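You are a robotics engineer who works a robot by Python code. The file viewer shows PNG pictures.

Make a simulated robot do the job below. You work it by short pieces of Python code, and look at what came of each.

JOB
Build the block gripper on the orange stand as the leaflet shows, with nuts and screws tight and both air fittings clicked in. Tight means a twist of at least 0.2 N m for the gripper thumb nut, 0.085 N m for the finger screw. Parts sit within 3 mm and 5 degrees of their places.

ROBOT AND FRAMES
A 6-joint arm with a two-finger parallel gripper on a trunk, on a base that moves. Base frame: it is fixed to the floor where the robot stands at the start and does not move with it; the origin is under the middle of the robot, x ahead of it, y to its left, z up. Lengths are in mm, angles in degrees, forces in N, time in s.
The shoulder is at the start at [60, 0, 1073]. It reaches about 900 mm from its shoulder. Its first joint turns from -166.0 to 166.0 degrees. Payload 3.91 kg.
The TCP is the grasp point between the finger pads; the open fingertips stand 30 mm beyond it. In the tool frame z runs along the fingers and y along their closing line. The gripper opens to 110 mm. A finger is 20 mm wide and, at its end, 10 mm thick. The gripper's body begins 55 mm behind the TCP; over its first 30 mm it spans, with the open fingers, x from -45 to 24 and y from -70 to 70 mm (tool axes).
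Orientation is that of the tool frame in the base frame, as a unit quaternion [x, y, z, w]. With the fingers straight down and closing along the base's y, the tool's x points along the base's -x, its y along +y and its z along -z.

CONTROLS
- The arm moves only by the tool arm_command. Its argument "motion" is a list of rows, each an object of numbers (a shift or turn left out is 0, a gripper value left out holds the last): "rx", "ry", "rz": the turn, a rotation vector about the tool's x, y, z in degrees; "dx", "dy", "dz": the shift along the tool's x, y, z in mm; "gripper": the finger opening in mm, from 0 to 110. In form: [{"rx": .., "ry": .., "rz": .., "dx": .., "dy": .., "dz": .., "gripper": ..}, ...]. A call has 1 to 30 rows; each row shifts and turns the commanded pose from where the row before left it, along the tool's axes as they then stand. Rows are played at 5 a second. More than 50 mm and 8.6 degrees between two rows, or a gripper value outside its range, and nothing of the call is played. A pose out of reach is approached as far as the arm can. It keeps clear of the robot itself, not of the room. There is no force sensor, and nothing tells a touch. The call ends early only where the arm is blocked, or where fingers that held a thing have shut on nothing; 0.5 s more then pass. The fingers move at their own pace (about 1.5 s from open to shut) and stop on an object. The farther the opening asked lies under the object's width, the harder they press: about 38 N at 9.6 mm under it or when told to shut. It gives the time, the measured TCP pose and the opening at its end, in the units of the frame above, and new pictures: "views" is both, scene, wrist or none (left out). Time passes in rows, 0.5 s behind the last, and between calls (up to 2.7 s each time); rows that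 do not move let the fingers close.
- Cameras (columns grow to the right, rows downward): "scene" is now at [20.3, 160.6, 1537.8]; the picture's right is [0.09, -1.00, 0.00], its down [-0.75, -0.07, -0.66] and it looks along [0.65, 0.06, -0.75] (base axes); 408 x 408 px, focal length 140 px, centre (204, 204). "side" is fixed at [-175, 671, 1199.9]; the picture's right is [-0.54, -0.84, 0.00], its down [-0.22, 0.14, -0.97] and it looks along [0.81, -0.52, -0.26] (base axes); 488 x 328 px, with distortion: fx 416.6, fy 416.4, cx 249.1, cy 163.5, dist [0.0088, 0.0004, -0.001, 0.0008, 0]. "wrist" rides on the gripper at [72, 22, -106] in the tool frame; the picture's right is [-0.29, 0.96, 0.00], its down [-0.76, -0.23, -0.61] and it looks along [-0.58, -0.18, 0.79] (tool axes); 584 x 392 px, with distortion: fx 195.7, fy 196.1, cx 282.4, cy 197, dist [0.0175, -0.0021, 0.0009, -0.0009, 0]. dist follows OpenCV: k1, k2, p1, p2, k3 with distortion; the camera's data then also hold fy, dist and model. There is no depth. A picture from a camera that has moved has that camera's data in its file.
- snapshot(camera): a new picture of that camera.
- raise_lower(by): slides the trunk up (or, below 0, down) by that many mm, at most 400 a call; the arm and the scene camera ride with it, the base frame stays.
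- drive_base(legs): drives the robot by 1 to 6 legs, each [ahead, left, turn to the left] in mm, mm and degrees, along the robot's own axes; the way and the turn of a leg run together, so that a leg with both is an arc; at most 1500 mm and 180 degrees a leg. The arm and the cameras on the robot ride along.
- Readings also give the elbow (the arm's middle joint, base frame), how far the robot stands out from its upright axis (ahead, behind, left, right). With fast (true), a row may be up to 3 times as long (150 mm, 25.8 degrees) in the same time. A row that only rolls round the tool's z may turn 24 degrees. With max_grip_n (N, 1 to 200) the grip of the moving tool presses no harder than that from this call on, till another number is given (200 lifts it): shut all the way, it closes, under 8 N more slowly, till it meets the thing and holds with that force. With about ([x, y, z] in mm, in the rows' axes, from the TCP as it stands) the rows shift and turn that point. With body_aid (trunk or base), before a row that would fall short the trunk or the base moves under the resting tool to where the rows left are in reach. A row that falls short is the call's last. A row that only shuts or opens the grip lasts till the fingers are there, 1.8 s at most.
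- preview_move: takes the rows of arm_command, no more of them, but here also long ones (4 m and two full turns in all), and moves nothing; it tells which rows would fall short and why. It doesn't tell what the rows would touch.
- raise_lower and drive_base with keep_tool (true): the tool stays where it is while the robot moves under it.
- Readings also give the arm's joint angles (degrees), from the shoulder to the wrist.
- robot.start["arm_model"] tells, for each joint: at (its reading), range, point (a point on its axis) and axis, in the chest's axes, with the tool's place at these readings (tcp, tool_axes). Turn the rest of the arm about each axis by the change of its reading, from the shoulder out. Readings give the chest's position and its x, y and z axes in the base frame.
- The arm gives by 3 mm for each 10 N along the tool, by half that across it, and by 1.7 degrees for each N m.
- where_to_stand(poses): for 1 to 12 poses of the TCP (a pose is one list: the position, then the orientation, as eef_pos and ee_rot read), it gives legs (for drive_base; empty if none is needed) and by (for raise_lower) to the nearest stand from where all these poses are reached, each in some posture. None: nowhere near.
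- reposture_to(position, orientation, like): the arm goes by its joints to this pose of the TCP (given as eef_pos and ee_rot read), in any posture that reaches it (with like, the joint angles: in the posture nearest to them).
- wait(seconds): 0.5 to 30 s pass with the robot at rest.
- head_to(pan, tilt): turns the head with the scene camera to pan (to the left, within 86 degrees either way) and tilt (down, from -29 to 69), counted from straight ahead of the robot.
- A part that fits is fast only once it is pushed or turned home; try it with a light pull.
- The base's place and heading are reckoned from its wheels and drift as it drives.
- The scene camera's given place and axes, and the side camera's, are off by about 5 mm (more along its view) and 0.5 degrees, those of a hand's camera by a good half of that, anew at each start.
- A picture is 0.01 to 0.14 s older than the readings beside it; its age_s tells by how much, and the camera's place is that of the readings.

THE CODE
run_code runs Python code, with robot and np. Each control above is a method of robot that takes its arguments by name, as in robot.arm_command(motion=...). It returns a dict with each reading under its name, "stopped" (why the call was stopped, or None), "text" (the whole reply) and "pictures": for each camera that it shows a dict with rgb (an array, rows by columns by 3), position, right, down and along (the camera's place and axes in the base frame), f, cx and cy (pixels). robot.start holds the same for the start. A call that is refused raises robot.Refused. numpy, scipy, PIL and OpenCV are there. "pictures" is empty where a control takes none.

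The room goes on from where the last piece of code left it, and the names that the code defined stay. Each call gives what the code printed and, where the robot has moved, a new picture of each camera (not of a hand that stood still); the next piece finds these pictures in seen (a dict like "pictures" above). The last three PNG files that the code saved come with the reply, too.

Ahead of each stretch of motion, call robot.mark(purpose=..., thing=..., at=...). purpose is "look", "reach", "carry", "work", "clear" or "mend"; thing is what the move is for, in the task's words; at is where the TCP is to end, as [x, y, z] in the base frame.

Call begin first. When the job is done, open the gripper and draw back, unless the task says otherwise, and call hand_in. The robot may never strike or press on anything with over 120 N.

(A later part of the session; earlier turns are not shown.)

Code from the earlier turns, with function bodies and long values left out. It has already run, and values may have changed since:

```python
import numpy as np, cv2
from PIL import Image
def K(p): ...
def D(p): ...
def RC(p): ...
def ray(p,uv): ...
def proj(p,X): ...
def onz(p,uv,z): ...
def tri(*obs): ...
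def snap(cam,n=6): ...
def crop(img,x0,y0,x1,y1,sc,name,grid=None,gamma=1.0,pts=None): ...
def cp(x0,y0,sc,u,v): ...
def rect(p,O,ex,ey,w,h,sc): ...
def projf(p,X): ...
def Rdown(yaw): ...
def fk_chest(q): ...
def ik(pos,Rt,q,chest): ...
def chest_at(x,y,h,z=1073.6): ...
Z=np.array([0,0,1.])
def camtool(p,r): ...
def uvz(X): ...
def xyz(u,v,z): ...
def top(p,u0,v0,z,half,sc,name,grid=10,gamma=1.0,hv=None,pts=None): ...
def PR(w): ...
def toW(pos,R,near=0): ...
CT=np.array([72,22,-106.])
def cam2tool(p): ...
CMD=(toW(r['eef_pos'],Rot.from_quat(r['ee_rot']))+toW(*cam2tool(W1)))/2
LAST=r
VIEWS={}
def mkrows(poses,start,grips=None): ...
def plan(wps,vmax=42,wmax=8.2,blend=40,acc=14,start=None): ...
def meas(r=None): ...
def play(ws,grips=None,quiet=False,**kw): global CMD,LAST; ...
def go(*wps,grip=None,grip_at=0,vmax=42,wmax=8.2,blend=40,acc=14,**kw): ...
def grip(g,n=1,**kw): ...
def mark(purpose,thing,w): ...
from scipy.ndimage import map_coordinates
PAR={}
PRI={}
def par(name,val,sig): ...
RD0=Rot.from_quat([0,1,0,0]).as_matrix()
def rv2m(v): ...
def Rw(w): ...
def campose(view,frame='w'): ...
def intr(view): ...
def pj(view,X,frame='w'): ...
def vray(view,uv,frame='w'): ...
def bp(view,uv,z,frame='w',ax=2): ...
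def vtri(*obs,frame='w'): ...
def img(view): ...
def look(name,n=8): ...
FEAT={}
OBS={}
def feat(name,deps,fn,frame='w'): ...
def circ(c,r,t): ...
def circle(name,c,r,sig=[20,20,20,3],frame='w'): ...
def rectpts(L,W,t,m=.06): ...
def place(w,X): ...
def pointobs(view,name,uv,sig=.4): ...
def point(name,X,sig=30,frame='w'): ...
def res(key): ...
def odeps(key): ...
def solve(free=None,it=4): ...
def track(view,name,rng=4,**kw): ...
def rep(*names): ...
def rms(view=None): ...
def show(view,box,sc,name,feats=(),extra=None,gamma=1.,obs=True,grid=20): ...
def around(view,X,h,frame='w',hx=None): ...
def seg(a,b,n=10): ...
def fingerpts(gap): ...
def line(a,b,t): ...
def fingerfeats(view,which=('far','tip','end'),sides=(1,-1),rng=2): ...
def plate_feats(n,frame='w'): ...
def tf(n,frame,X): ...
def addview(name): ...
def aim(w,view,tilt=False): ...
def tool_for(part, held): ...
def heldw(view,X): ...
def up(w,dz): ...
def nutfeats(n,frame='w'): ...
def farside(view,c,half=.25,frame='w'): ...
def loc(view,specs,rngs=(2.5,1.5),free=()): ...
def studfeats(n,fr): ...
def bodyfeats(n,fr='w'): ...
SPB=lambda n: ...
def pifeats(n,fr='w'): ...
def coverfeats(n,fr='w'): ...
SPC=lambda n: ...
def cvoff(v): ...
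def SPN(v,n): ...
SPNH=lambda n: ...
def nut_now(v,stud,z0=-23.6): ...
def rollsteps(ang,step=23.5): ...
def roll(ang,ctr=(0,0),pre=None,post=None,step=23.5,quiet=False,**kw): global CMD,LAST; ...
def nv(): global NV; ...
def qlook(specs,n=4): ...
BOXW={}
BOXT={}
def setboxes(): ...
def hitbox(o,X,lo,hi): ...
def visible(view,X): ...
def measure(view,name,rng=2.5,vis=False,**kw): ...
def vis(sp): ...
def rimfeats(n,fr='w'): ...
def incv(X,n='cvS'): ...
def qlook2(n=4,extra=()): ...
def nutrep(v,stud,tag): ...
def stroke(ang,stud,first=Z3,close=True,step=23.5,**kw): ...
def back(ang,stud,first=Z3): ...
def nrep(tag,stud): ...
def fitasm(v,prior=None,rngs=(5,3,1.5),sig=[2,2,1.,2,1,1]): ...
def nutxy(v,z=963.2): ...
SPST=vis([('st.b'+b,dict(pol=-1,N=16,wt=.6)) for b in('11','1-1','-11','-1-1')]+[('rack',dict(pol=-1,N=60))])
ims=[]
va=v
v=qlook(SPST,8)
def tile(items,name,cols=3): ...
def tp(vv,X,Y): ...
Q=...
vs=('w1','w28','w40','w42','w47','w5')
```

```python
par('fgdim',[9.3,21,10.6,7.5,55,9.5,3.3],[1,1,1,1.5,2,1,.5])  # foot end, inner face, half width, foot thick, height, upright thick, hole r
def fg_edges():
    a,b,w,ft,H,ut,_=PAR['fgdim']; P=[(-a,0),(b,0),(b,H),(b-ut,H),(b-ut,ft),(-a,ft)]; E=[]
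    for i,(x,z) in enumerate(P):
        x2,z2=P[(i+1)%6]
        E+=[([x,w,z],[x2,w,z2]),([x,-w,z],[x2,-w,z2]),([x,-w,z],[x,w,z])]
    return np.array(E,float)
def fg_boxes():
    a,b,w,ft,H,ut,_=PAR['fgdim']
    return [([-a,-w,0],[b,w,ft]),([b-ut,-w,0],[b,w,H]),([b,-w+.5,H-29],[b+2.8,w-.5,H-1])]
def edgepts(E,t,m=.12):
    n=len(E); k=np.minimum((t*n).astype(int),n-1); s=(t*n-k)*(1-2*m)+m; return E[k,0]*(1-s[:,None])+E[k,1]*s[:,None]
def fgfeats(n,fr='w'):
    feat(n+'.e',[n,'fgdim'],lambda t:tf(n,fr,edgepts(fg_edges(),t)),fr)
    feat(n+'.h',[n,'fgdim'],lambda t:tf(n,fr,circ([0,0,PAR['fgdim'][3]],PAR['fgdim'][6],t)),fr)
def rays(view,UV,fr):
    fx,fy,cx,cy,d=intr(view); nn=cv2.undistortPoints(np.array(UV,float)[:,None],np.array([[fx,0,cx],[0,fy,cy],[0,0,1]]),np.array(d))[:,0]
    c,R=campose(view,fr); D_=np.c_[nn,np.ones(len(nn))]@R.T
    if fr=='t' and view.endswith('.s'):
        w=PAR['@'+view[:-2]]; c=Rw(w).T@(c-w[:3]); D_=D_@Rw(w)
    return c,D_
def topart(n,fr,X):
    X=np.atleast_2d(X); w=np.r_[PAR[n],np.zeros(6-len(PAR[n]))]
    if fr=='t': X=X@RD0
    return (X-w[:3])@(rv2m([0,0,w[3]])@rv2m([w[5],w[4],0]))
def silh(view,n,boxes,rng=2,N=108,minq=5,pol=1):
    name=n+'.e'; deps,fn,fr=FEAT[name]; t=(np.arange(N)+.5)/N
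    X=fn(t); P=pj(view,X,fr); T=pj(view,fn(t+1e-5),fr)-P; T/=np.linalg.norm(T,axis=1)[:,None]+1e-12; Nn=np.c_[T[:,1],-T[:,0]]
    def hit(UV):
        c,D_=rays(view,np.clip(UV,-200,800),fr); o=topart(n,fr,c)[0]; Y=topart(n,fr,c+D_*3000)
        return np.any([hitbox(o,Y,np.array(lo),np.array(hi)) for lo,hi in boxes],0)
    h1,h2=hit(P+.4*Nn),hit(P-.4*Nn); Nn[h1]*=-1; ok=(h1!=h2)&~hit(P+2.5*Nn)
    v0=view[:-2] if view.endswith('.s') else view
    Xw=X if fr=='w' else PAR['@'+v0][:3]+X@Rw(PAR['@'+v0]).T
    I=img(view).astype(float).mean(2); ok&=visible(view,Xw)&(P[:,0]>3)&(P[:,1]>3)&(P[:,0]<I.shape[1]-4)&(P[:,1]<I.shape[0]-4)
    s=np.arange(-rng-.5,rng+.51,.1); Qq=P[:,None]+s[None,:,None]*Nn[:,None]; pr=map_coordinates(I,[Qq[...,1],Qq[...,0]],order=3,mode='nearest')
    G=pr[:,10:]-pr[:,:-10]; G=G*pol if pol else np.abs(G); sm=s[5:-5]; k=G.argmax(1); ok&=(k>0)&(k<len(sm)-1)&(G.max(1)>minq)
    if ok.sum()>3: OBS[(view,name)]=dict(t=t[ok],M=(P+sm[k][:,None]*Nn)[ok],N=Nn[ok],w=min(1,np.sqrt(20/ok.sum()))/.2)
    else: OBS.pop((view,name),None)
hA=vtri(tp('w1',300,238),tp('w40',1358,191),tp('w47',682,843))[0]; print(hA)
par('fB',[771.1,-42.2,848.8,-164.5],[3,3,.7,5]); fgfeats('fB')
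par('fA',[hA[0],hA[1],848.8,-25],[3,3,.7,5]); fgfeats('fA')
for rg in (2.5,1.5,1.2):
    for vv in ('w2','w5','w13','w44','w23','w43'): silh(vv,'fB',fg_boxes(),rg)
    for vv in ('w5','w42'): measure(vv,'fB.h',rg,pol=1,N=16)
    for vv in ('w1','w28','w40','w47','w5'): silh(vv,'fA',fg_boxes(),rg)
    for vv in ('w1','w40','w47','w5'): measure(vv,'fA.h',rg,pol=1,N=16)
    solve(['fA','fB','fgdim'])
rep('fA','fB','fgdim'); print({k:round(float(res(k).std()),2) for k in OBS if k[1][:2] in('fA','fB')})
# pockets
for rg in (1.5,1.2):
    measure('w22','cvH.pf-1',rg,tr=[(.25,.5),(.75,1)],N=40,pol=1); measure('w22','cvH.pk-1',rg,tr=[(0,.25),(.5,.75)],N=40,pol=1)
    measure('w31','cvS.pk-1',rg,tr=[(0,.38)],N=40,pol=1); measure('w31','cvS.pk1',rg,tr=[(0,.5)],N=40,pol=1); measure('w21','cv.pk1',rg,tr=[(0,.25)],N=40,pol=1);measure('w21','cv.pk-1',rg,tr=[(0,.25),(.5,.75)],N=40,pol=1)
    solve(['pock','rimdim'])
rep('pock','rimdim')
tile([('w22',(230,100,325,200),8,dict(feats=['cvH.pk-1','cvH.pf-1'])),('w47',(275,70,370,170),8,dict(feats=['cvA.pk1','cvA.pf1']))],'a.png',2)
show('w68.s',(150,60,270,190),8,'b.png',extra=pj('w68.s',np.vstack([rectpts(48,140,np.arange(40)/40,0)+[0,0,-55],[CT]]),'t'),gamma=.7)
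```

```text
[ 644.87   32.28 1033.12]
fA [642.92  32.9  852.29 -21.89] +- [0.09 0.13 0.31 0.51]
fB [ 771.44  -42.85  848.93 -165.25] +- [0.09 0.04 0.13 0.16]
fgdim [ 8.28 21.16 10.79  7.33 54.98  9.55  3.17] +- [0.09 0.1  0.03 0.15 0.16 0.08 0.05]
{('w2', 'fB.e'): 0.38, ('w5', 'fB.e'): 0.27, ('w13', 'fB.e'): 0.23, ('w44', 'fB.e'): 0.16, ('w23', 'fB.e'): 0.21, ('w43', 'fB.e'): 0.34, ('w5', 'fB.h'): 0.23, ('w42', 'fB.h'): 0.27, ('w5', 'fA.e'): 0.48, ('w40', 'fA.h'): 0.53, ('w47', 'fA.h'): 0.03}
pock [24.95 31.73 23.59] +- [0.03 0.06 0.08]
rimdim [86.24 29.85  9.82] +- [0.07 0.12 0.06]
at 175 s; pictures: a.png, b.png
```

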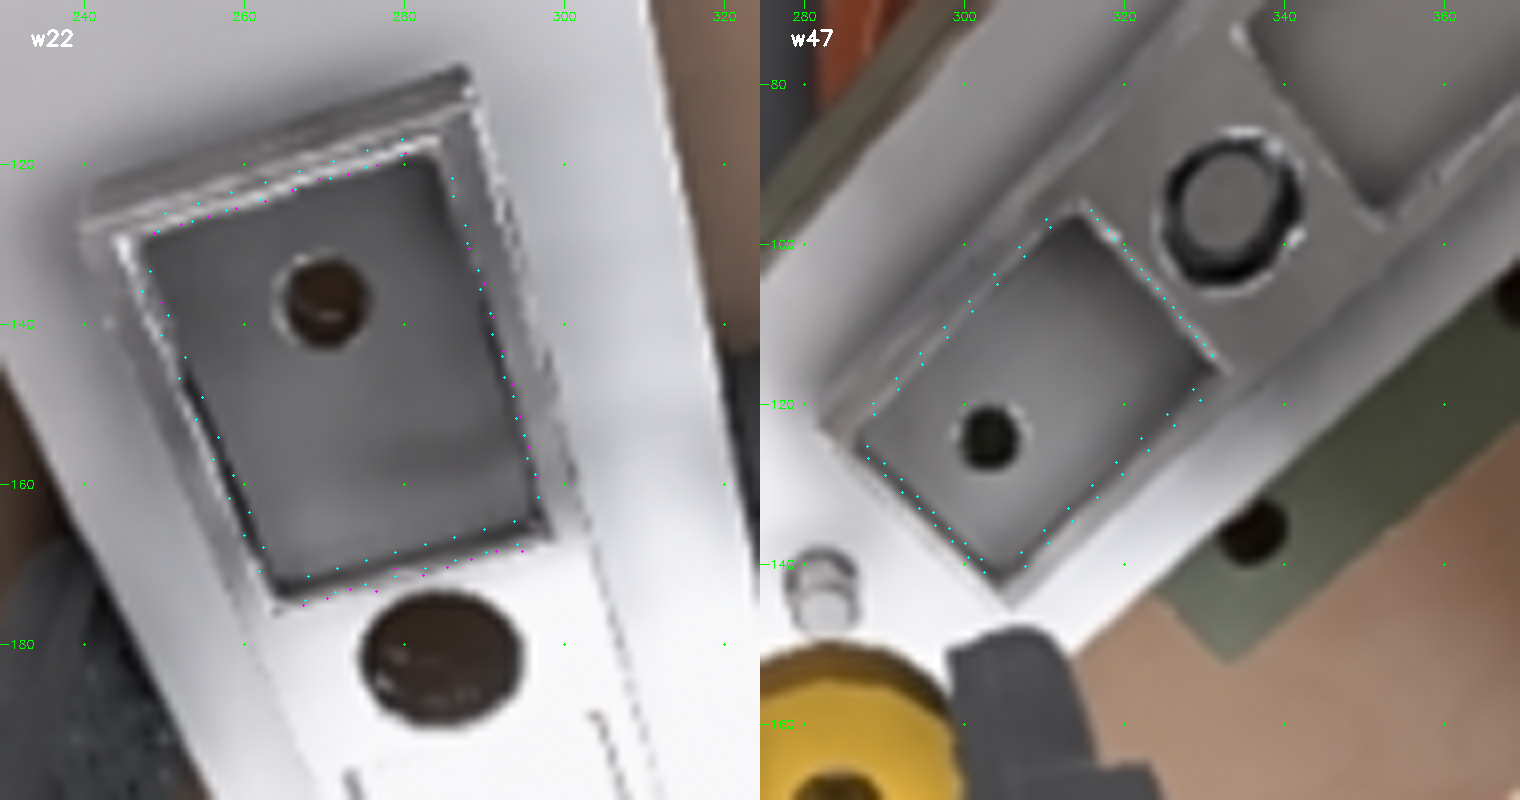

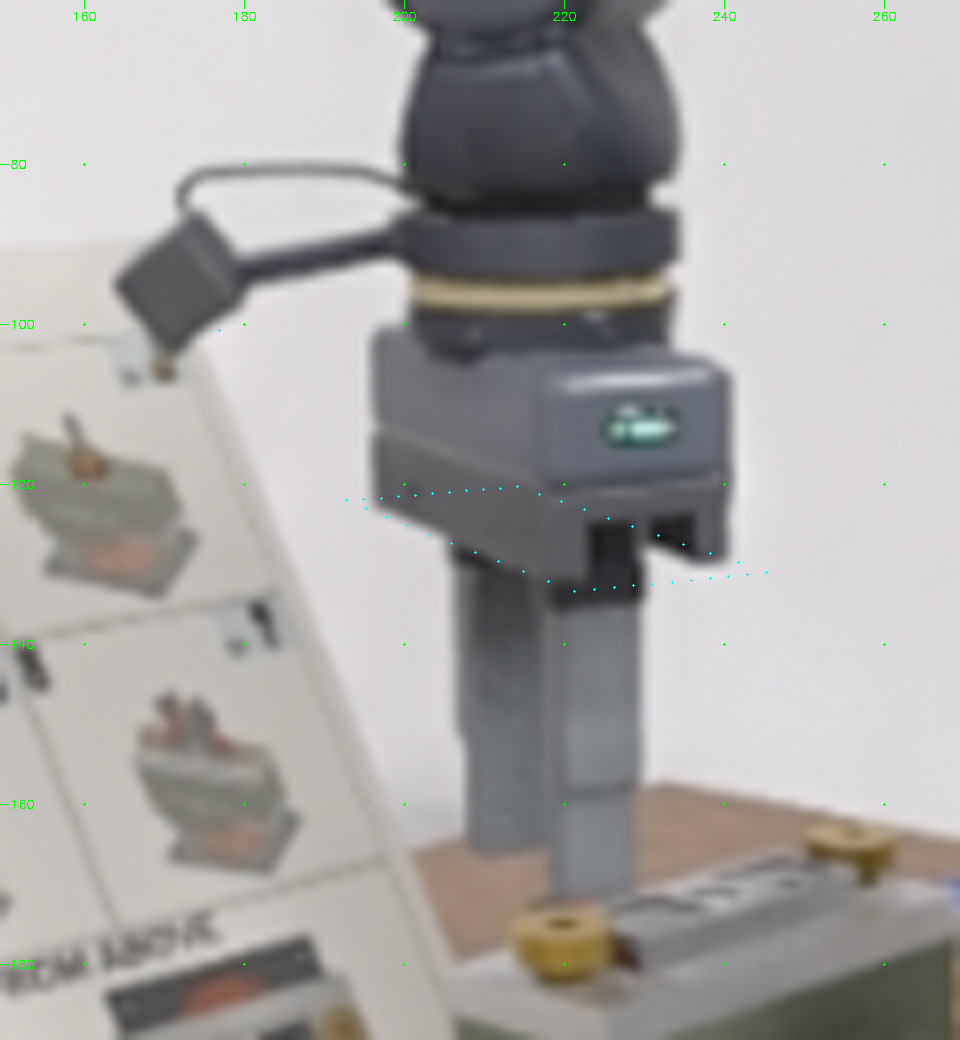

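```python
for k in [k for k in OBS if k[1].startswith('fA')]: OBS.pop(k)
def tp(vv,X,Y):
    i=vs.index(vv); b=around(vv,[487,-68,877],38); return (vv,cp(b[0],b[1],7,X-532*(i%3),Y-532*(i//3)))
hA,e=vtri(tp('w1',300,238),tp('w40',1358,191),tp('w47',682,843)); print(hA,e)
par('fA',[hA[0],hA[1],848.8,-25],[3,3,.7,5])
for rg in (2.5,1.5,1.2):
    for vv in ('w2','w5','w13','w44','w23','w43'): silh(vv,'fB',fg_boxes(),rg)
    for vv in ('w1','w28','w40','w47','w5'): silh(vv,'fA',fg_boxes(),rg)
    for vv in ('w1','w40','w47','w5'): measure(vv,'fA.h',rg,pol=1,N=16)
    solve(['fA','fB','fgdim'])
rep('fA','fB','fgdim'); print({k:round(float(res(k).std()),2) for k in OBS if k[1][:2] in('fA',)})
print('hand corners',bp('w2',(139,256),-55,'t'),bp('w2',(441,194),-55,'t'),bp('w2',(494,243),24,'t',ax=0),bp('w2',(104,308),24,'t',ax=0))
# leaflet right edge as a line from two views
def edge_plane(vv,a,b):
    o,d1=vray(vv,a);_,d2=vray(vv,b); n=np.cross(d1,d2); n/=np.linalg.norm(n); return n,n@o
n1,c1=edge_plane('w5',cp(300,0,5,86,556),cp(300,0,5,1418,786)); n2,c2=edge_plane('w13',cp(100,0,4,398,465),cp(100,0,4,2,657))
for z in (855,950,1000,1050): print(np.linalg.solve([n1,n2,[0,0,1]],[c1,c2,z]))
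g=place(PAR['fB'],[16.3,0,0])[0]; print(g,[g+Rw([0,0,0,PAR['fB'][3]])@np.array(c) for c in([24,-58,0],[-24,-58,0])])
```

```text
[482.55 -63.27 856.56] [array([-0.1, -0. ]), array([0.2, 0.2]), array([-0.2,  0.3])]
fA [482.67 -63.33 849.57 -26.72] +- [0.07 0.06 0.14 0.22]
fB [ 771.36  -42.87  849.03 -165.26] +- [0.07 0.04 0.11 0.15]
fgdim [ 8.39 21.11 10.76  7.28 54.92  9.55  3.31] +- [0.06 0.07 0.03 0.12 0.13 0.06 0.04]
{('w1', 'fA.e'): 0.28, ('w28', 'fA.e'): 0.29, ('w40', 'fA.e'): 0.21, ('w47', 'fA.e'): 0.17, ('w5', 'fA.e'): 0.3, ('w1', 'fA.h'): 0.14, ('w40', 'fA.h'): 0.11, ('w47', 'fA.h'): 0.12, ('w5', 'fA.h'): 0.21}
hand corners [ 23.21 -53.17 -55.  ] [ 21.96  55.29 -55.  ] [ 24.    53.68 -74.7 ] [ 24.   -51.47 -74.64]
[700.28  26.2  855.  ]
[758.31  24.34 950.  ]
[ 788.85   23.36 1000.  ]
[ 819.39   22.38 1050.  ]
[755.59 -47.01 849.03] [array([764.05,  15.18, 849.03]), array([717.63,   2.97, 849.03])]
at 175 s; pictures: none, as the robot has not moved
```

```python
def boxpts(lo,hi,n=4): return np.array(np.meshgrid(*[np.linspace(a,b,n) for a,b in zip(lo,hi)])).reshape(3,-1).T
def sph(c,r):
    d=boxpts([-1]*3,[1]*3,4); return np.array(c)+r*d/np.linalg.norm(d,axis=1)[:,None]
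HAND=np.vstack([boxpts([-24,-55,-105],[24,55,-55],5),boxpts([-45,-22,-105],[-24,22,-55],3),sph([84,26,-121],25),sph([0,0,-135],40),sph([0,0,-205],55)])
def leafdist(ws):
    O=np.array([697,24,850.]); e2=np.array([.52,0,.854]); m=1e9
    for w in ws:
        X=w[:3]+HAND@Rw(w).T-O; a=np.clip(X[:,1],0,424); b=np.clip(X@e2,0,305)
        m=min(m,np.linalg.norm(X-np.c_[b*e2[0],a,b*e2[2]],axis=1).min())
    return m
y=PAR['fB'][3]; mark('reach','finger',[g[0],g[1],910])
wp=[[625,30,1012,-128],[745,-62,985,y],[g[0],g[1]-1,944,y]]; print(leafdist(plan(wp,acc=12)),leafdist([np.r_[g[:2],910,y,0,0]]))
go(*wp,acc=12)
v=nv(); look(v)
for rg in (3,1.5):
    silh(v,'fB',fg_boxes(),rg); track(v,'fB.h',rg,pol=1,N=16); track(v,'rack',rg,pol=-1,N=60,vis=True); solve(['@'+v])
rms(v); print(PAR['@'+v]-CMD)
show(v,(235,100,335,200),8,'a.png',['fB.h','fB.e'],gamma=.6)
```

```text
23.34142064733848 11.868785784187528
t 177.2 cmd [ 755.59  -48.01  944.   -165.26    0.      0.  ] err [ 0.53 -0.89  1.9  -0.03 -0.28 -0.16] gap 39.7 q [2.1, 46.1, 0.0, 74.2, -0.3, 59.9, 163.3] trunk [-513.0, 77.0]
w69 eef-cmd [ 0.53 -0.89  1.9  -0.03 -0.28 -0.16] cam-cmd [ 2.51 -1.9   3.18  0.04 -0.28 -0.18]
{('w69', 'fB.e'): (0.4, 44), ('w69', 'fB.h'): (0.33, 16), ('w69', 'rack'): (0.15, 35)}
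[ 2.61 -1.09  2.4   0.02 -0.17 -0.17]
at 177 s; pictures: scene, wrist, side, a.png
```

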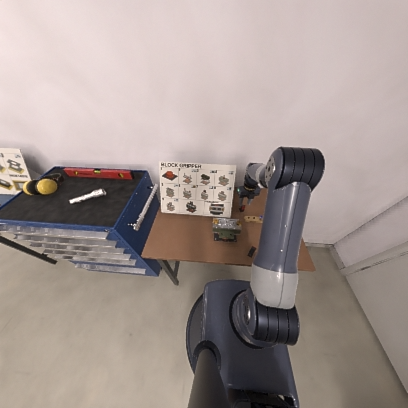

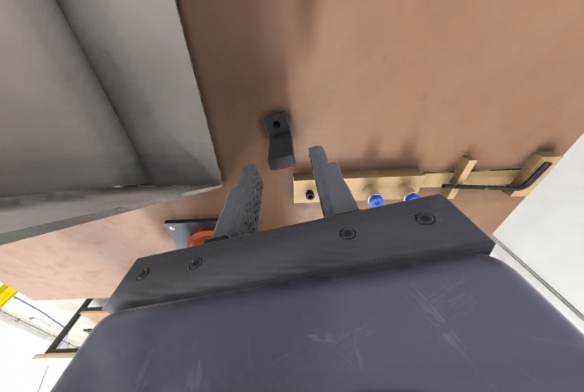

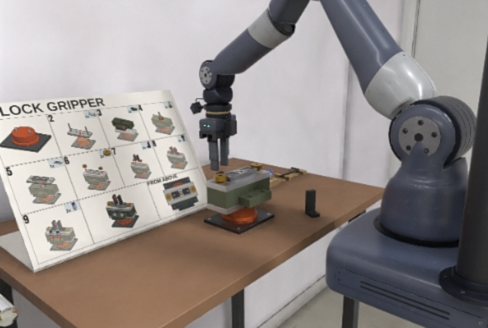

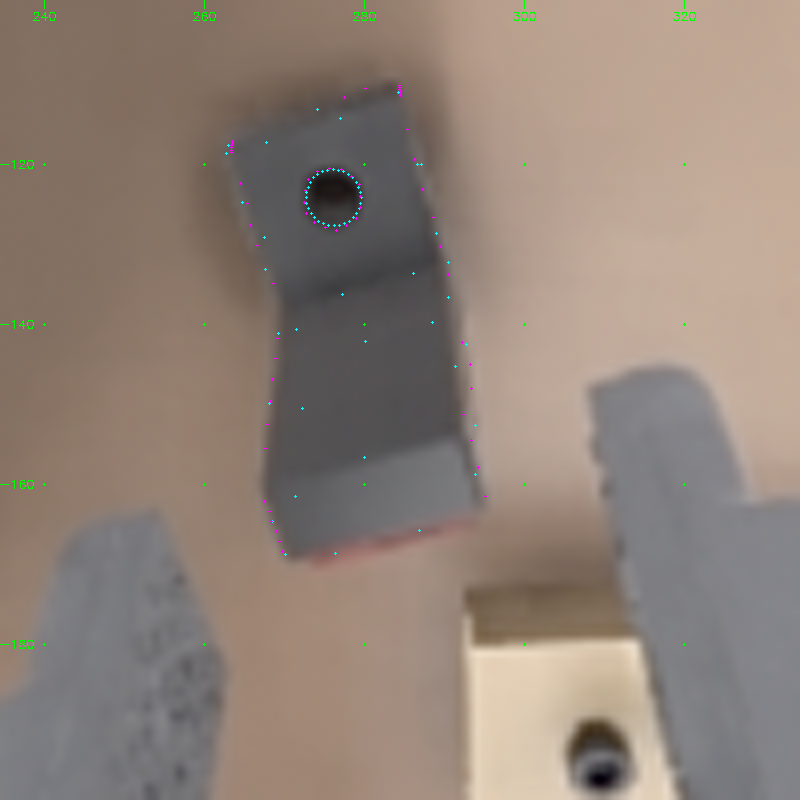

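```python
vkey=v
go(aim([g[0],g[1],911,y],v),grip=32,acc=8)
grip(0,1)
v=nv(); look(v); loc(v,[('rack',dict(pol=-1,N=60,vis=True))])
par('fBH',[-16.3,0,849-PAR['@'+v][2],0,0,0],[2,.15,.7,.3,.5,.2]); fgfeats('fBH','t')
for rg in (3,1.5):
    track(v,'fBH.h',rg,pol=1,N=16); solve(['fBH'])
rep('fBH'); vg=v
if 19<LAST['finger_gap']<23:
    cvp=np.array([594.6,58.3,948.4,89.5]); h=place(cvp,[31,0,6])[0]; T=tool_for([*h,cvp[3]-180],PAR['fBH']); mark('carry','finger',T); c0=CMD.copy()
    wp=[c0+[-3,-4,55,0,0,0],[700,-40,1050,-145],up(T,35),up(T,19)]; print(leafdist(plan(wp,acc=10,vmax=36)))
    go(*wp,acc=10,vmax=36)
    v=nv(); look(v)
    tile([(vg,(245,100,325,215),7,dict(feats=['fBH.h','fBH.e'],gamma=.6)),(v,(225,70,345,215),7,dict(feats=['fBH.h','fBH.e','cvA.rect','cvA.pk1'],gamma=.6))],'a.png',2)
```

```text
t 178.6 cmd [ 752.99  -45.92  908.6  -165.28    0.      0.  ] err [ 0.52 -0.99 -0.6  -0.01 -0.28 -0.16] gap 31.6 q [1.9, 49.2, 0.0, 75.8, -0.3, 55.1, 163.5] trunk [-513.0, 77.0]
t 179.4 cmd [ 752.99  -45.92  908.6  -165.28    0.      0.  ] err [ 1.22 -1.42  1.9  -0.01  0.16 -0.28] gap 20.9 q [1.9, 49.0, 0.0, 76.3, -0.3, 54.5, 163.5] trunk [-513.0, 77.0]
w70 eef-cmd [ 1.22 -1.42  1.9  -0.01  0.16 -0.28] cam-cmd [ 1.94 -0.97  1.44  0.09  0.11 -0.33]
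w70 true-cmd [ 1.45 -0.85  0.9   0.04  0.11 -0.21]
{('w70', 'rack'): (0.18, 8)}
fBH [-17.39  -0.09 -59.66   0.    -0.15   0.01] +- [0.23 0.1  0.61 0.3  0.5  0.2 ]
14.408288128147728
t 182.7 cmd [ 594.8    71.91 1033.06  -90.5     0.      0.  ] err [ 0.07 -0.49  0.94  0.05 -0.23  0.12] gap 20.9 q [-15.9, 18.5, 0.0, 100.1, -0.3, 61.5, 106.5] trunk [-513.0, 77.0]
w71 eef-cmd [ 0.07 -0.49  0.94  0.05 -0.23  0.12] cam-cmd [-0.3  -1.21  2.18  0.07 -0.32  0.1 ]
at 183 s; pictures: scene, wrist, side, a.png
```

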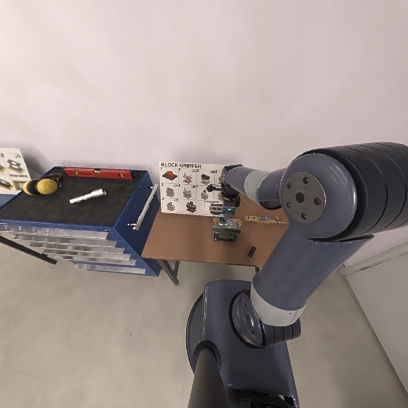

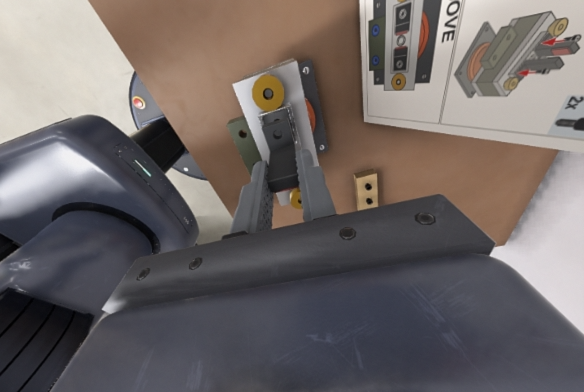

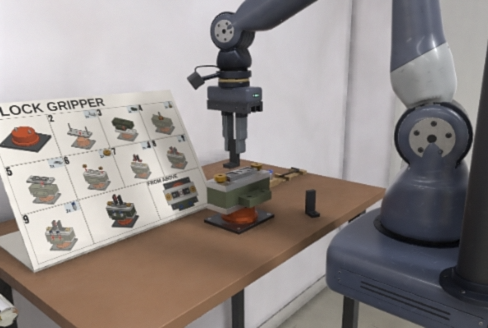

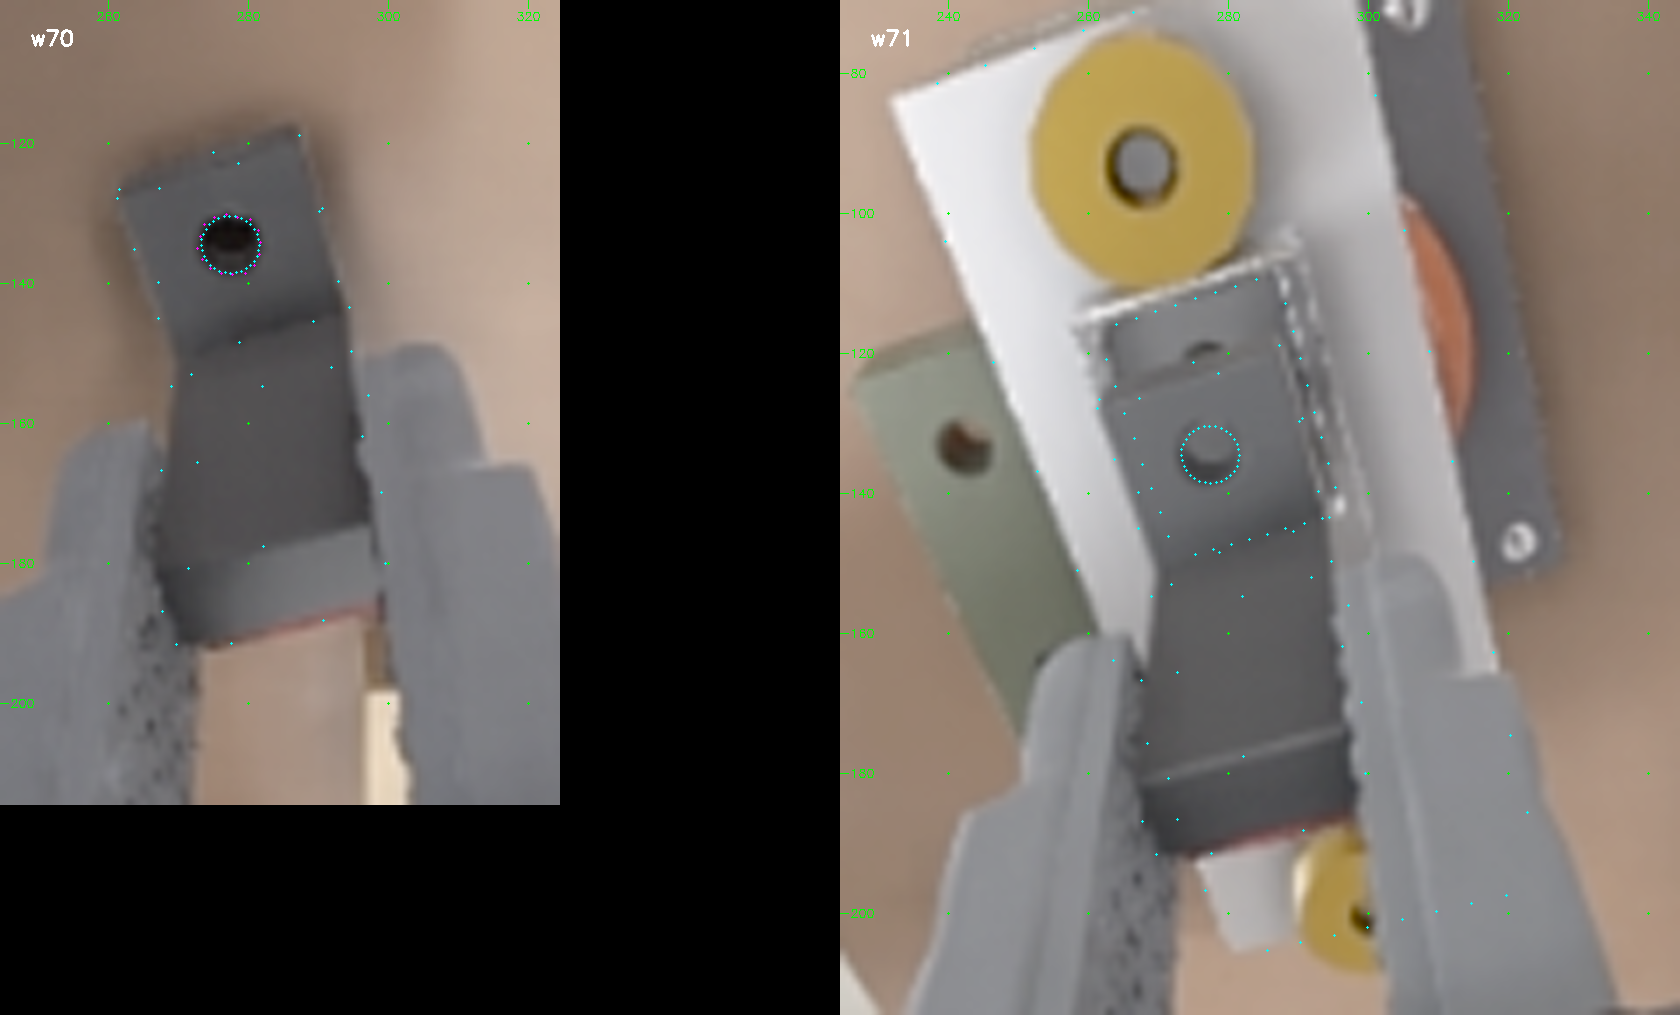

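```python
par('bdrel',[-.7,-1.2,-11.05,0],[.7,.7,.15,.4]); par('nutrel',[56.6,0,-57.4,0,14.8],[.5,.5,.5,.5,.3])
def asm(n,pose,sig=[1,1,.12,1]):
    par(n,pose,sig); coverfeats(n); rimfeats(n); e=lambda:PAR['bddim2']
    for s in (1,-1):
        feat(n+'.p%d'%s,[n,'bdrel','bddim2'],lambda t,s=s:place(PAR[n],place(PAR['bdrel'],circ([s*e()[0],e()[1],e()[2]],e()[3],t))))
        c=lambda s=s:np.r_[PAR['nutrel'][(0 if s==1 else 2):][:2],PAR['nutrel'][4]]
        feat(n+'.no%d'%s,[n,'nutrel','nutdim'],lambda t,c=c:place(PAR[n],circ(c(),PAR['nutdim'][0],t)))
        feat(n+'.ni%d'%s,[n,'nutrel','nutdim'],lambda t,c=c:place(PAR[n],circ(c(),PAR['nutdim'][1],t)))
def asmspec(n,v,holes=(1,-1),c=True):
    sp=[(n+'.rect',dict(N=60))]+([(n+'.c',dict(pol=1,N=20))] if c else [])+[(n+'.t%d'%s,dict(pol=1,N=20)) for s in holes]
    for s in (1,-1): sp+=[(n+'.p%d'%s,dict(pol=1,N=16,wt=.7)),(n+'.no%d'%s,dict(tr=[(a-PAR[n][3]/360,b-PAR[n][3]/360) for a,b in farside(v,place(PAR[n],[57*s,0,15])[0],.27)])),(n+'.ni%d'%s,dict(pol=1,N=16,wt=.5))]
    return vis(sp)
def setboxes(n):
    p=PAR[n][:4].copy(); A=np.array
    BOXW.update(asm=(p,A([-69,-27,-60]),A([69,27,-.8])),blk=(p,A([-36,26,-48]),A([35,58,-29.8])),rim=(p,A([-43,-15,0]),A([43,15,5.0])),
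      nutR=(p,A([-70.5,-13,0]),A([-44.5,13,13.8])),nutL=(p,A([44,-13,0]),A([70,13,13.8])))
asm('A1',cvp); setboxes('A1')
def holdbox(n):
    a,b,w,ft,H,ut,_=PAR['fgdim']; x,y,z=PAR[n][:3]
    BOXT['f1']=([-(x+b)-1,-w-1.5,-z-ft-1],[-(x-a)+1.5,w+1.5,-z+1]); BOXT['f2']=([-(x+b)-4,-w-1.5,-z-H-1],[-(x+b-ut)+1.5,w+1.5,-z+1])
silh(vg,'fBH',fg_boxes(),1.5); solve(['fBH']); rep('fBH'); holdbox('fBH')
loc(v,SPST+asmspec('A1',v),free=['A1','bdrel','nutrel']); rep('A1','bdrel','nutrel')
def fg_target(A,s,H): 
    h=place(PAR[A],[31.2*s,0,5.9])[0]; return tool_for([*h,PAR[A][3]-(180 if s==1 else 0)],PAR[H]),h
T,h=fg_target('A1',1,'fBH'); go(up(aim(T,v),7),acc=5)
v=nv(); look(v); loc(v,SPST+asmspec('A1',v),free=['A1','bdrel','nutrel']); T,h=fg_target('A1',1,'fBH')
print('off',h-heldw(v,PAR['fBH'][:3]),T[3]-PAR['@'+v][3])
show(v,(225,70,345,215),7,'a.png',['fBH.h','fBH.e','A1.rect','A1.pk1','A1.no1','A1.p1'],gamma=.7)
```

```text
fBH [-17.23  -0.18 -60.71  -0.12   0.14  -0.1 ] +- [0.15 0.07 0.45 0.23 0.48 0.19]
w71 true-cmd [ 0.25 -1.22  1.28  0.01 -0.25  0.06]
{('w71', 'st.b11'): (0.23, 16), ('w71', 'st.b1-1'): (0.28, 16), ('w71', 'rack'): (0.14, 27), ('w71', 'A1.rect'): (0.26, 35), ('w71', 'A1.p1'): (0.13, 13), ('w71', 'A1.no1'): (0.72, 20), ('w71', 'A1.ni1'): (0.3, 16), ('w71', 'A1.no-1'): (0.18, 7)}
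A1 [594.83  58.26 948.39  89.5 ] +- [0.2  0.19 0.12 0.17]
bdrel [ -0.29  -0.85 -11.05  -0.06] +- [0.34 0.23 0.15 0.36]
nutrel [ 56.55  -0.14 -57.27  -0.46  14.76] +- [0.13 0.15 0.34 0.27 0.27]
t 183.5 cmd [ 594.92   73.44 1020.72  -90.38    0.      0.  ] err [ 0.65  0.48  0.58 -0.23 -0.3   0.21] gap 20.9 q [-16.2, 19.9, 0.0, 101.0, -0.3, 59.2, 106.8] trunk [-513.0, 77.0]
w72 eef-cmd [ 0.65  0.48  0.58 -0.23 -0.3   0.21] cam-cmd [ 1.4  -2.08  0.5  -0.03 -0.38  0.12]
w72 true-cmd [ 0.55 -0.61  0.51 -0.06 -0.26  0.07]
{('w72', 'st.b11'): (0.27, 15), ('w72', 'st.b1-1'): (0.15, 12), ('w72', 'rack'): (0.14, 23), ('w72', 'A1.rect'): (0.34, 32), ('w72', 'A1.p1'): (0.15, 14), ('w72', 'A1.no1'): (0.49, 20), ('w72', 'A1.ni1'): (0.29, 16), ('w72', 'A1.no-1'): (0.11, 7)}
off [-0.25 -0.36 -6.16] 0.06984794478732681
at 184 s; pictures: scene, wrist, side, a.png
```

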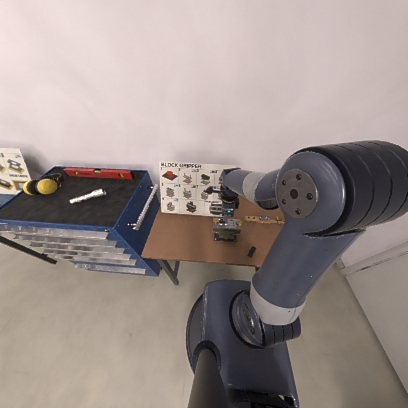

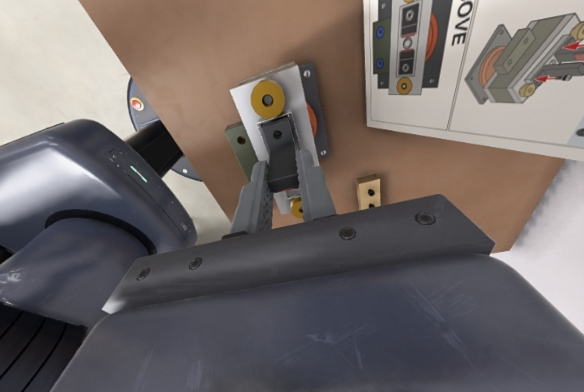

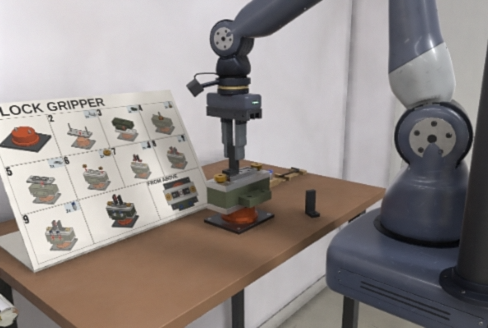

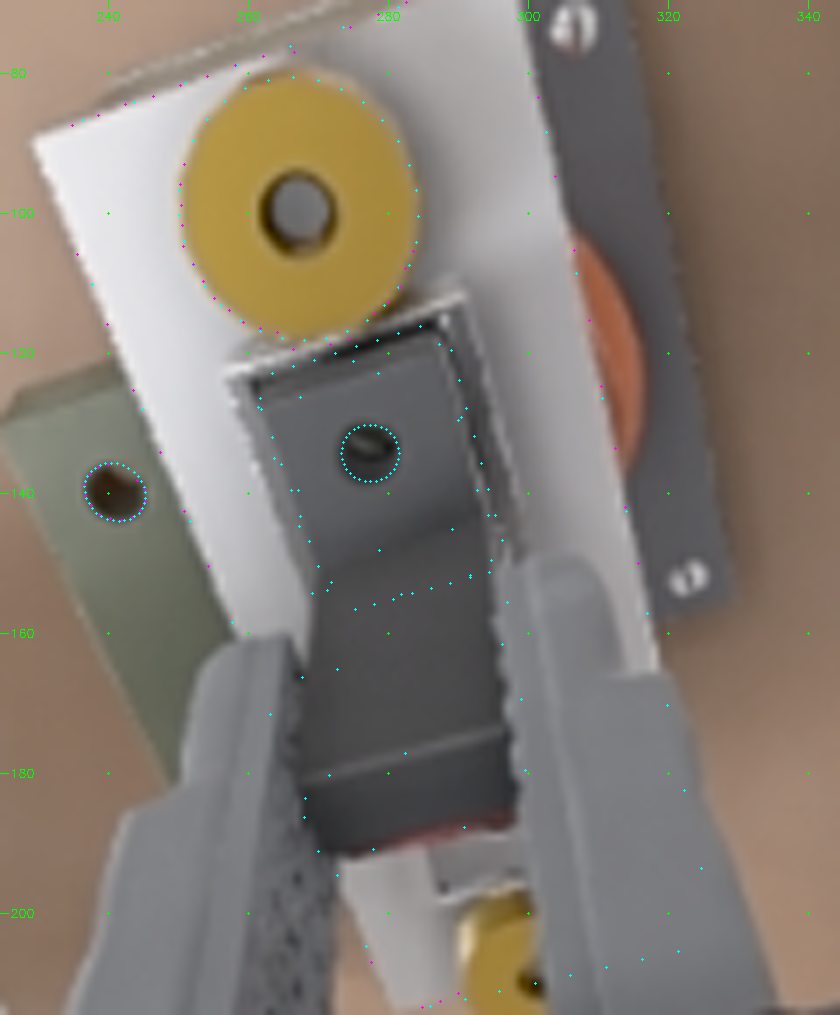

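```python
c=aim(T,v); go(up(c,5),up(c,-1),vmax=2.5,acc=2,blend=1)
v=nv(); look(v); loc(v,SPST+asmspec('A1',v)); print('off',h-heldw(v,PAR['fBH'][:3]))
show(v,(225,70,345,215),6,'a.png',['fBH.h','A1.pk1'],gamma=.7)
```

```text
t 184.5 cmd [ 594.62   72.81 1013.49  -90.31    0.      0.  ] err [ 0.11  0.12  3.71 -0.3  -0.3   0.21] gap 20.9 q [-16.1, 20.5, 0.0, 101.4, -0.2, 58.3, 106.7] trunk [-513.0, 77.0]
w73 eef-cmd [ 0.11  0.12  3.71 -0.3  -0.3   0.21] cam-cmd [ 1.34 -1.81  4.   -0.16 -0.34  0.14]
w73 true-cmd [ 0.93 -0.36  2.01 -0.2  -0.22  0.11]
{('w73', 'st.b11'): (0.14, 16), ('w73', 'st.b1-1'): (0.27, 8), ('w73', 'rack'): (0.12, 23), ('w73', 'A1.rect'): (0.27, 31), ('w73', 'A1.p1'): (0.42, 16), ('w73', 'A1.no1'): (0.46, 20), ('w73', 'A1.ni1'): (0.26, 16), ('w73', 'A1.no-1'): (0.11, 6)}
off [-0.3  -0.02 -0.43]
at 185 s; pictures: scene, wrist, side, a.png
```

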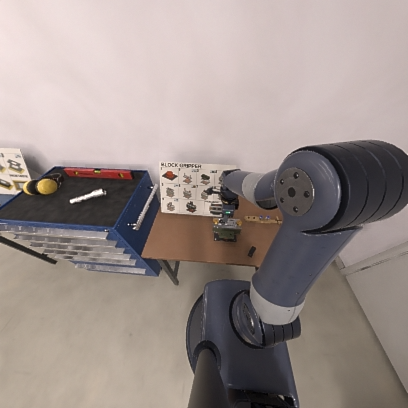

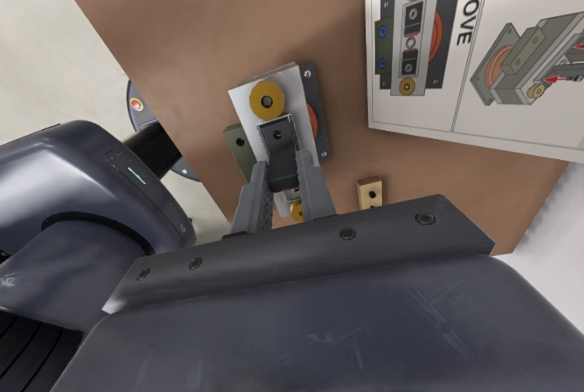

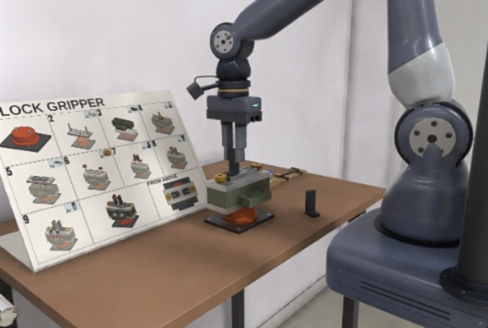

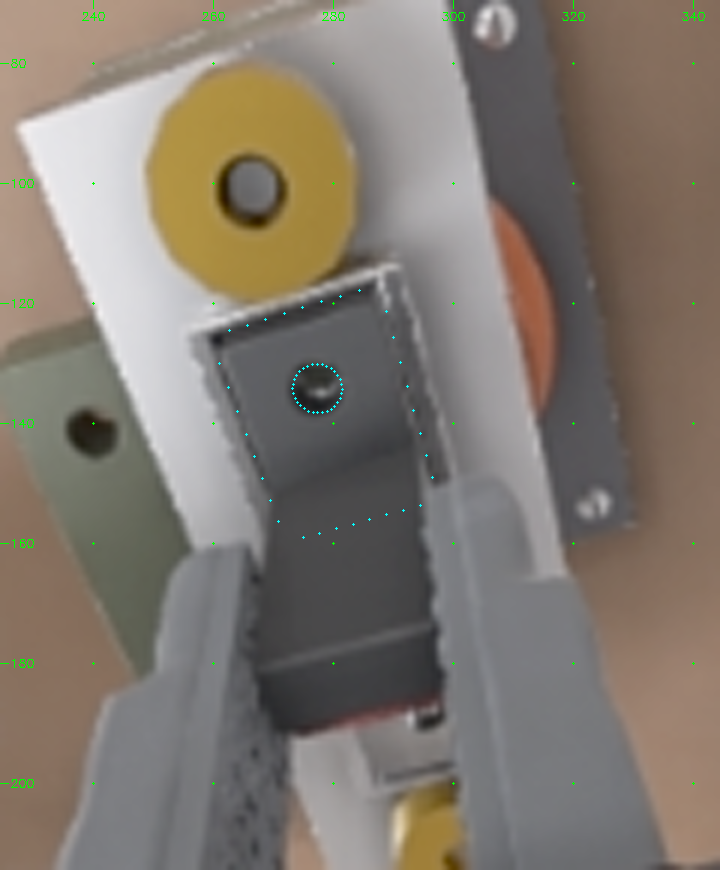

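```python
def shift2d(A,B,box,init=(0,0)):
    x0,y0,x1,y1=box; a=cv2.cvtColor(A,cv2.COLOR_RGB2GRAY).astype(np.float32)[y0:y1,x0:x1]; b=cv2.cvtColor(B,cv2.COLOR_RGB2GRAY).astype(np.float32)
    M=np.array([[1,0,x0+init[0]],[0,1,y0+init[1]]],np.float32); cc,M=cv2.findTransformECC(a,b,M,cv2.MOTION_TRANSLATION,(3,100,1e-6),None,1); return M[:,2]-[x0,y0],cc
def sidedz(v0,v1):
    P=pj(v0+'.s',[[0,0,-105]],'t')[0]; box=(int(P[0]-14),int(P[1]-18),int(P[0]+14),int(P[1]+22))
    w=PAR['@'+v0]; X=w[:3]+[0,0,105]; J=pj(v0+'.s',X+Z)[0]-pj(v0+'.s',X)[0]
    d0=pj(v1+'.s',[[0,0,-105]],'t')[0]-P; d,cc=shift2d(img(v0+'.s'),img(v1+'.s'),box,d0)
    return PAR['@'+v1][2]-w[2]+(d-d0)[1]/J[1],cc
print(sidedz('w72','w73'),sidedz('w71','w73'),sidedz('w71','w72'))
for vv in ('w71','w72','w73'):
    s=PRI['@'+vv][1].copy(); PRI['@'+vv][1][:3]=5; solve(['@'+vv]); rep('@'+vv); PRI['@'+vv][1][:]=s
tile([(vv,(215,135,260,185),16,dict(gamma=.7)) for vv in('w72.s','w73.s')],'a.png',2)
```

```text
(np.float64(-5.409622508945777), 0.9635532049021623) (np.float64(-19.301087374953685), 0.9784418442245385) (np.float64(-13.924669579378948), 0.9622979831660375)
@w71 [ 595.09   70.66 1034.37  -90.5    -0.24    0.07] +- [0.12 0.09 0.23 0.04 0.05 0.05]
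@w72 [ 595.47   72.83 1021.25  -90.45   -0.25    0.07] +- [0.1  0.08 0.21 0.04 0.05 0.05]
@w73 [ 595.52   72.45 1015.38  -90.51   -0.24    0.11] +- [0.1  0.08 0.21 0.04 0.05 0.05]
at 185 s; pictures: a.png
```

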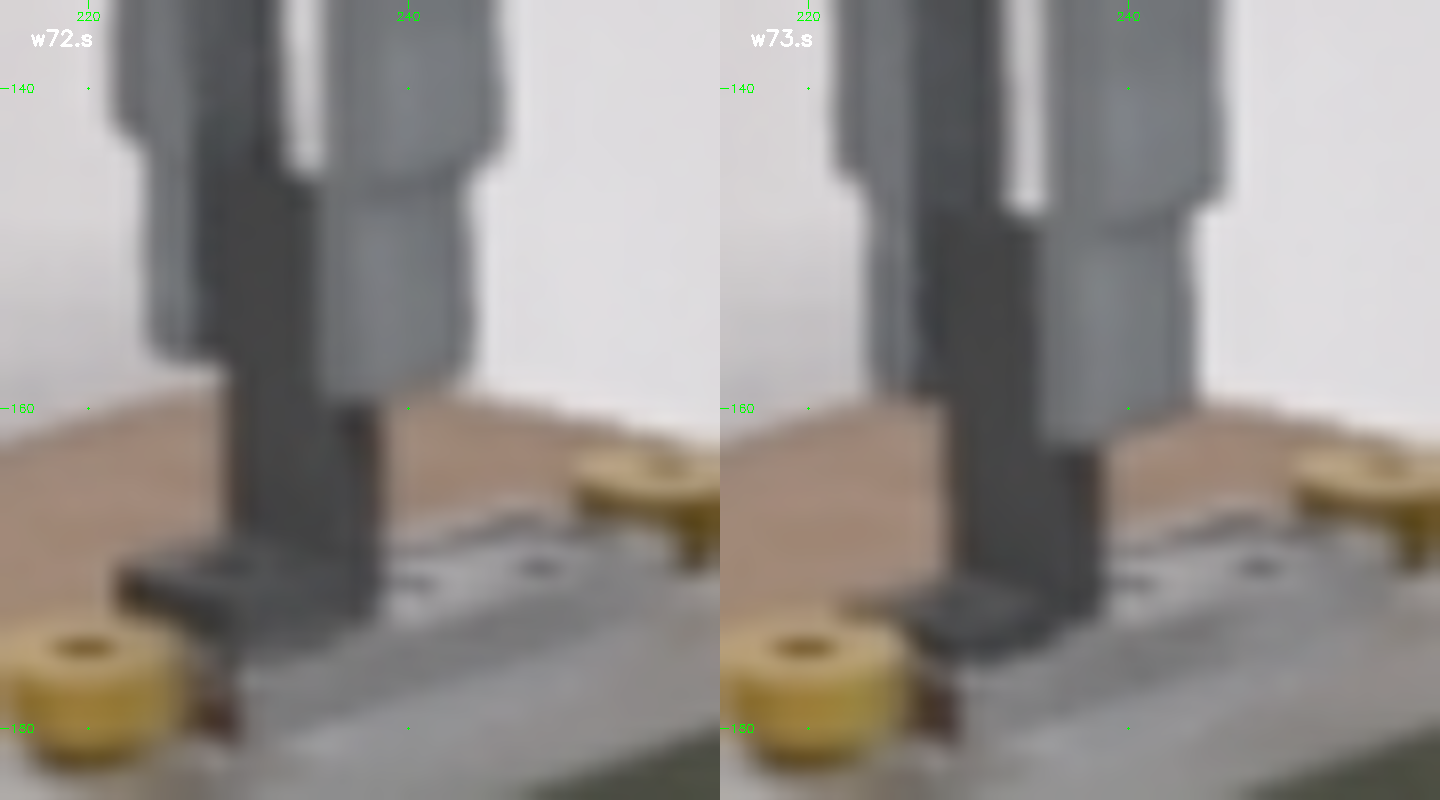

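```python
def addview(name):
    p=VIEWS[name]; w=.3*(p['cmd']+[1,-.7,.8,0,0,0])+.37*p['eef']+.33*p['camw']; w[3:]=.15*p['cmd'][3:]+.425*(p['eef']+p['camw'])[3:]; par('@'+name,w,[.8,.8,.8,.1,.09,.09])
BOXT.clear()
mark('clear','finger',up(CMD,40))
play([up(CMD,1),up(CMD,3)],[40,None],quiet=True)
g=place(PAR['fA'],[16.3,0,0])[0]; y=PAR['fA'][3]; mark('reach','second finger',[g[0],g[1],911])
go(up(CMD,50),[520,-45,1045,-42],[g[0]-1,g[1]+.7,985,y],[g[0]-1,g[1]+.7,943,y],acc=12,blend=30)
v=nv(); look(v)
for rg in (3,1.5):
    silh(v,'fA',fg_boxes(),rg); track(v,'fA.h',rg,pol=1,N=16); solve(['@'+v])
rms(v); print(PAR['@'+v]-CMD)
par('fL',[*h,PAR['A1'][3]-180],[.7,.7,.3,1.5]); fgfeats('fL')
tile([(v,(235,100,335,200),7,dict(feats=['fA.h','fA.e'],gamma=.6)),(v+'.s',(205,135,275,205),10,dict(feats=['fL.e'],gamma=.7))],'a.png',2)
```

```text
t 188.6 cmd [496.23 -69.95 943.   -26.72   0.     0.  ] err [-0.59 -1.83  2.3  -0.27  0.23  0.02] gap 40.1 q [9.5, 16.1, 0.0, 125.2, 0.0, 38.9, 17.3] trunk [-513.0, 77.0]
w74 eef-cmd [-0.59 -1.83  2.3  -0.27  0.23  0.02] cam-cmd [-0.34 -1.64  1.34 -0.1   0.22  0.04]
{('w74', 'fA.e'): (0.34, 56), ('w74', 'fA.h'): (0.42, 15)}
[-0.43 -1.33  1.99 -0.18  0.18 -0.06]
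at 189 s; pictures: scene, wrist, side, a.png
```

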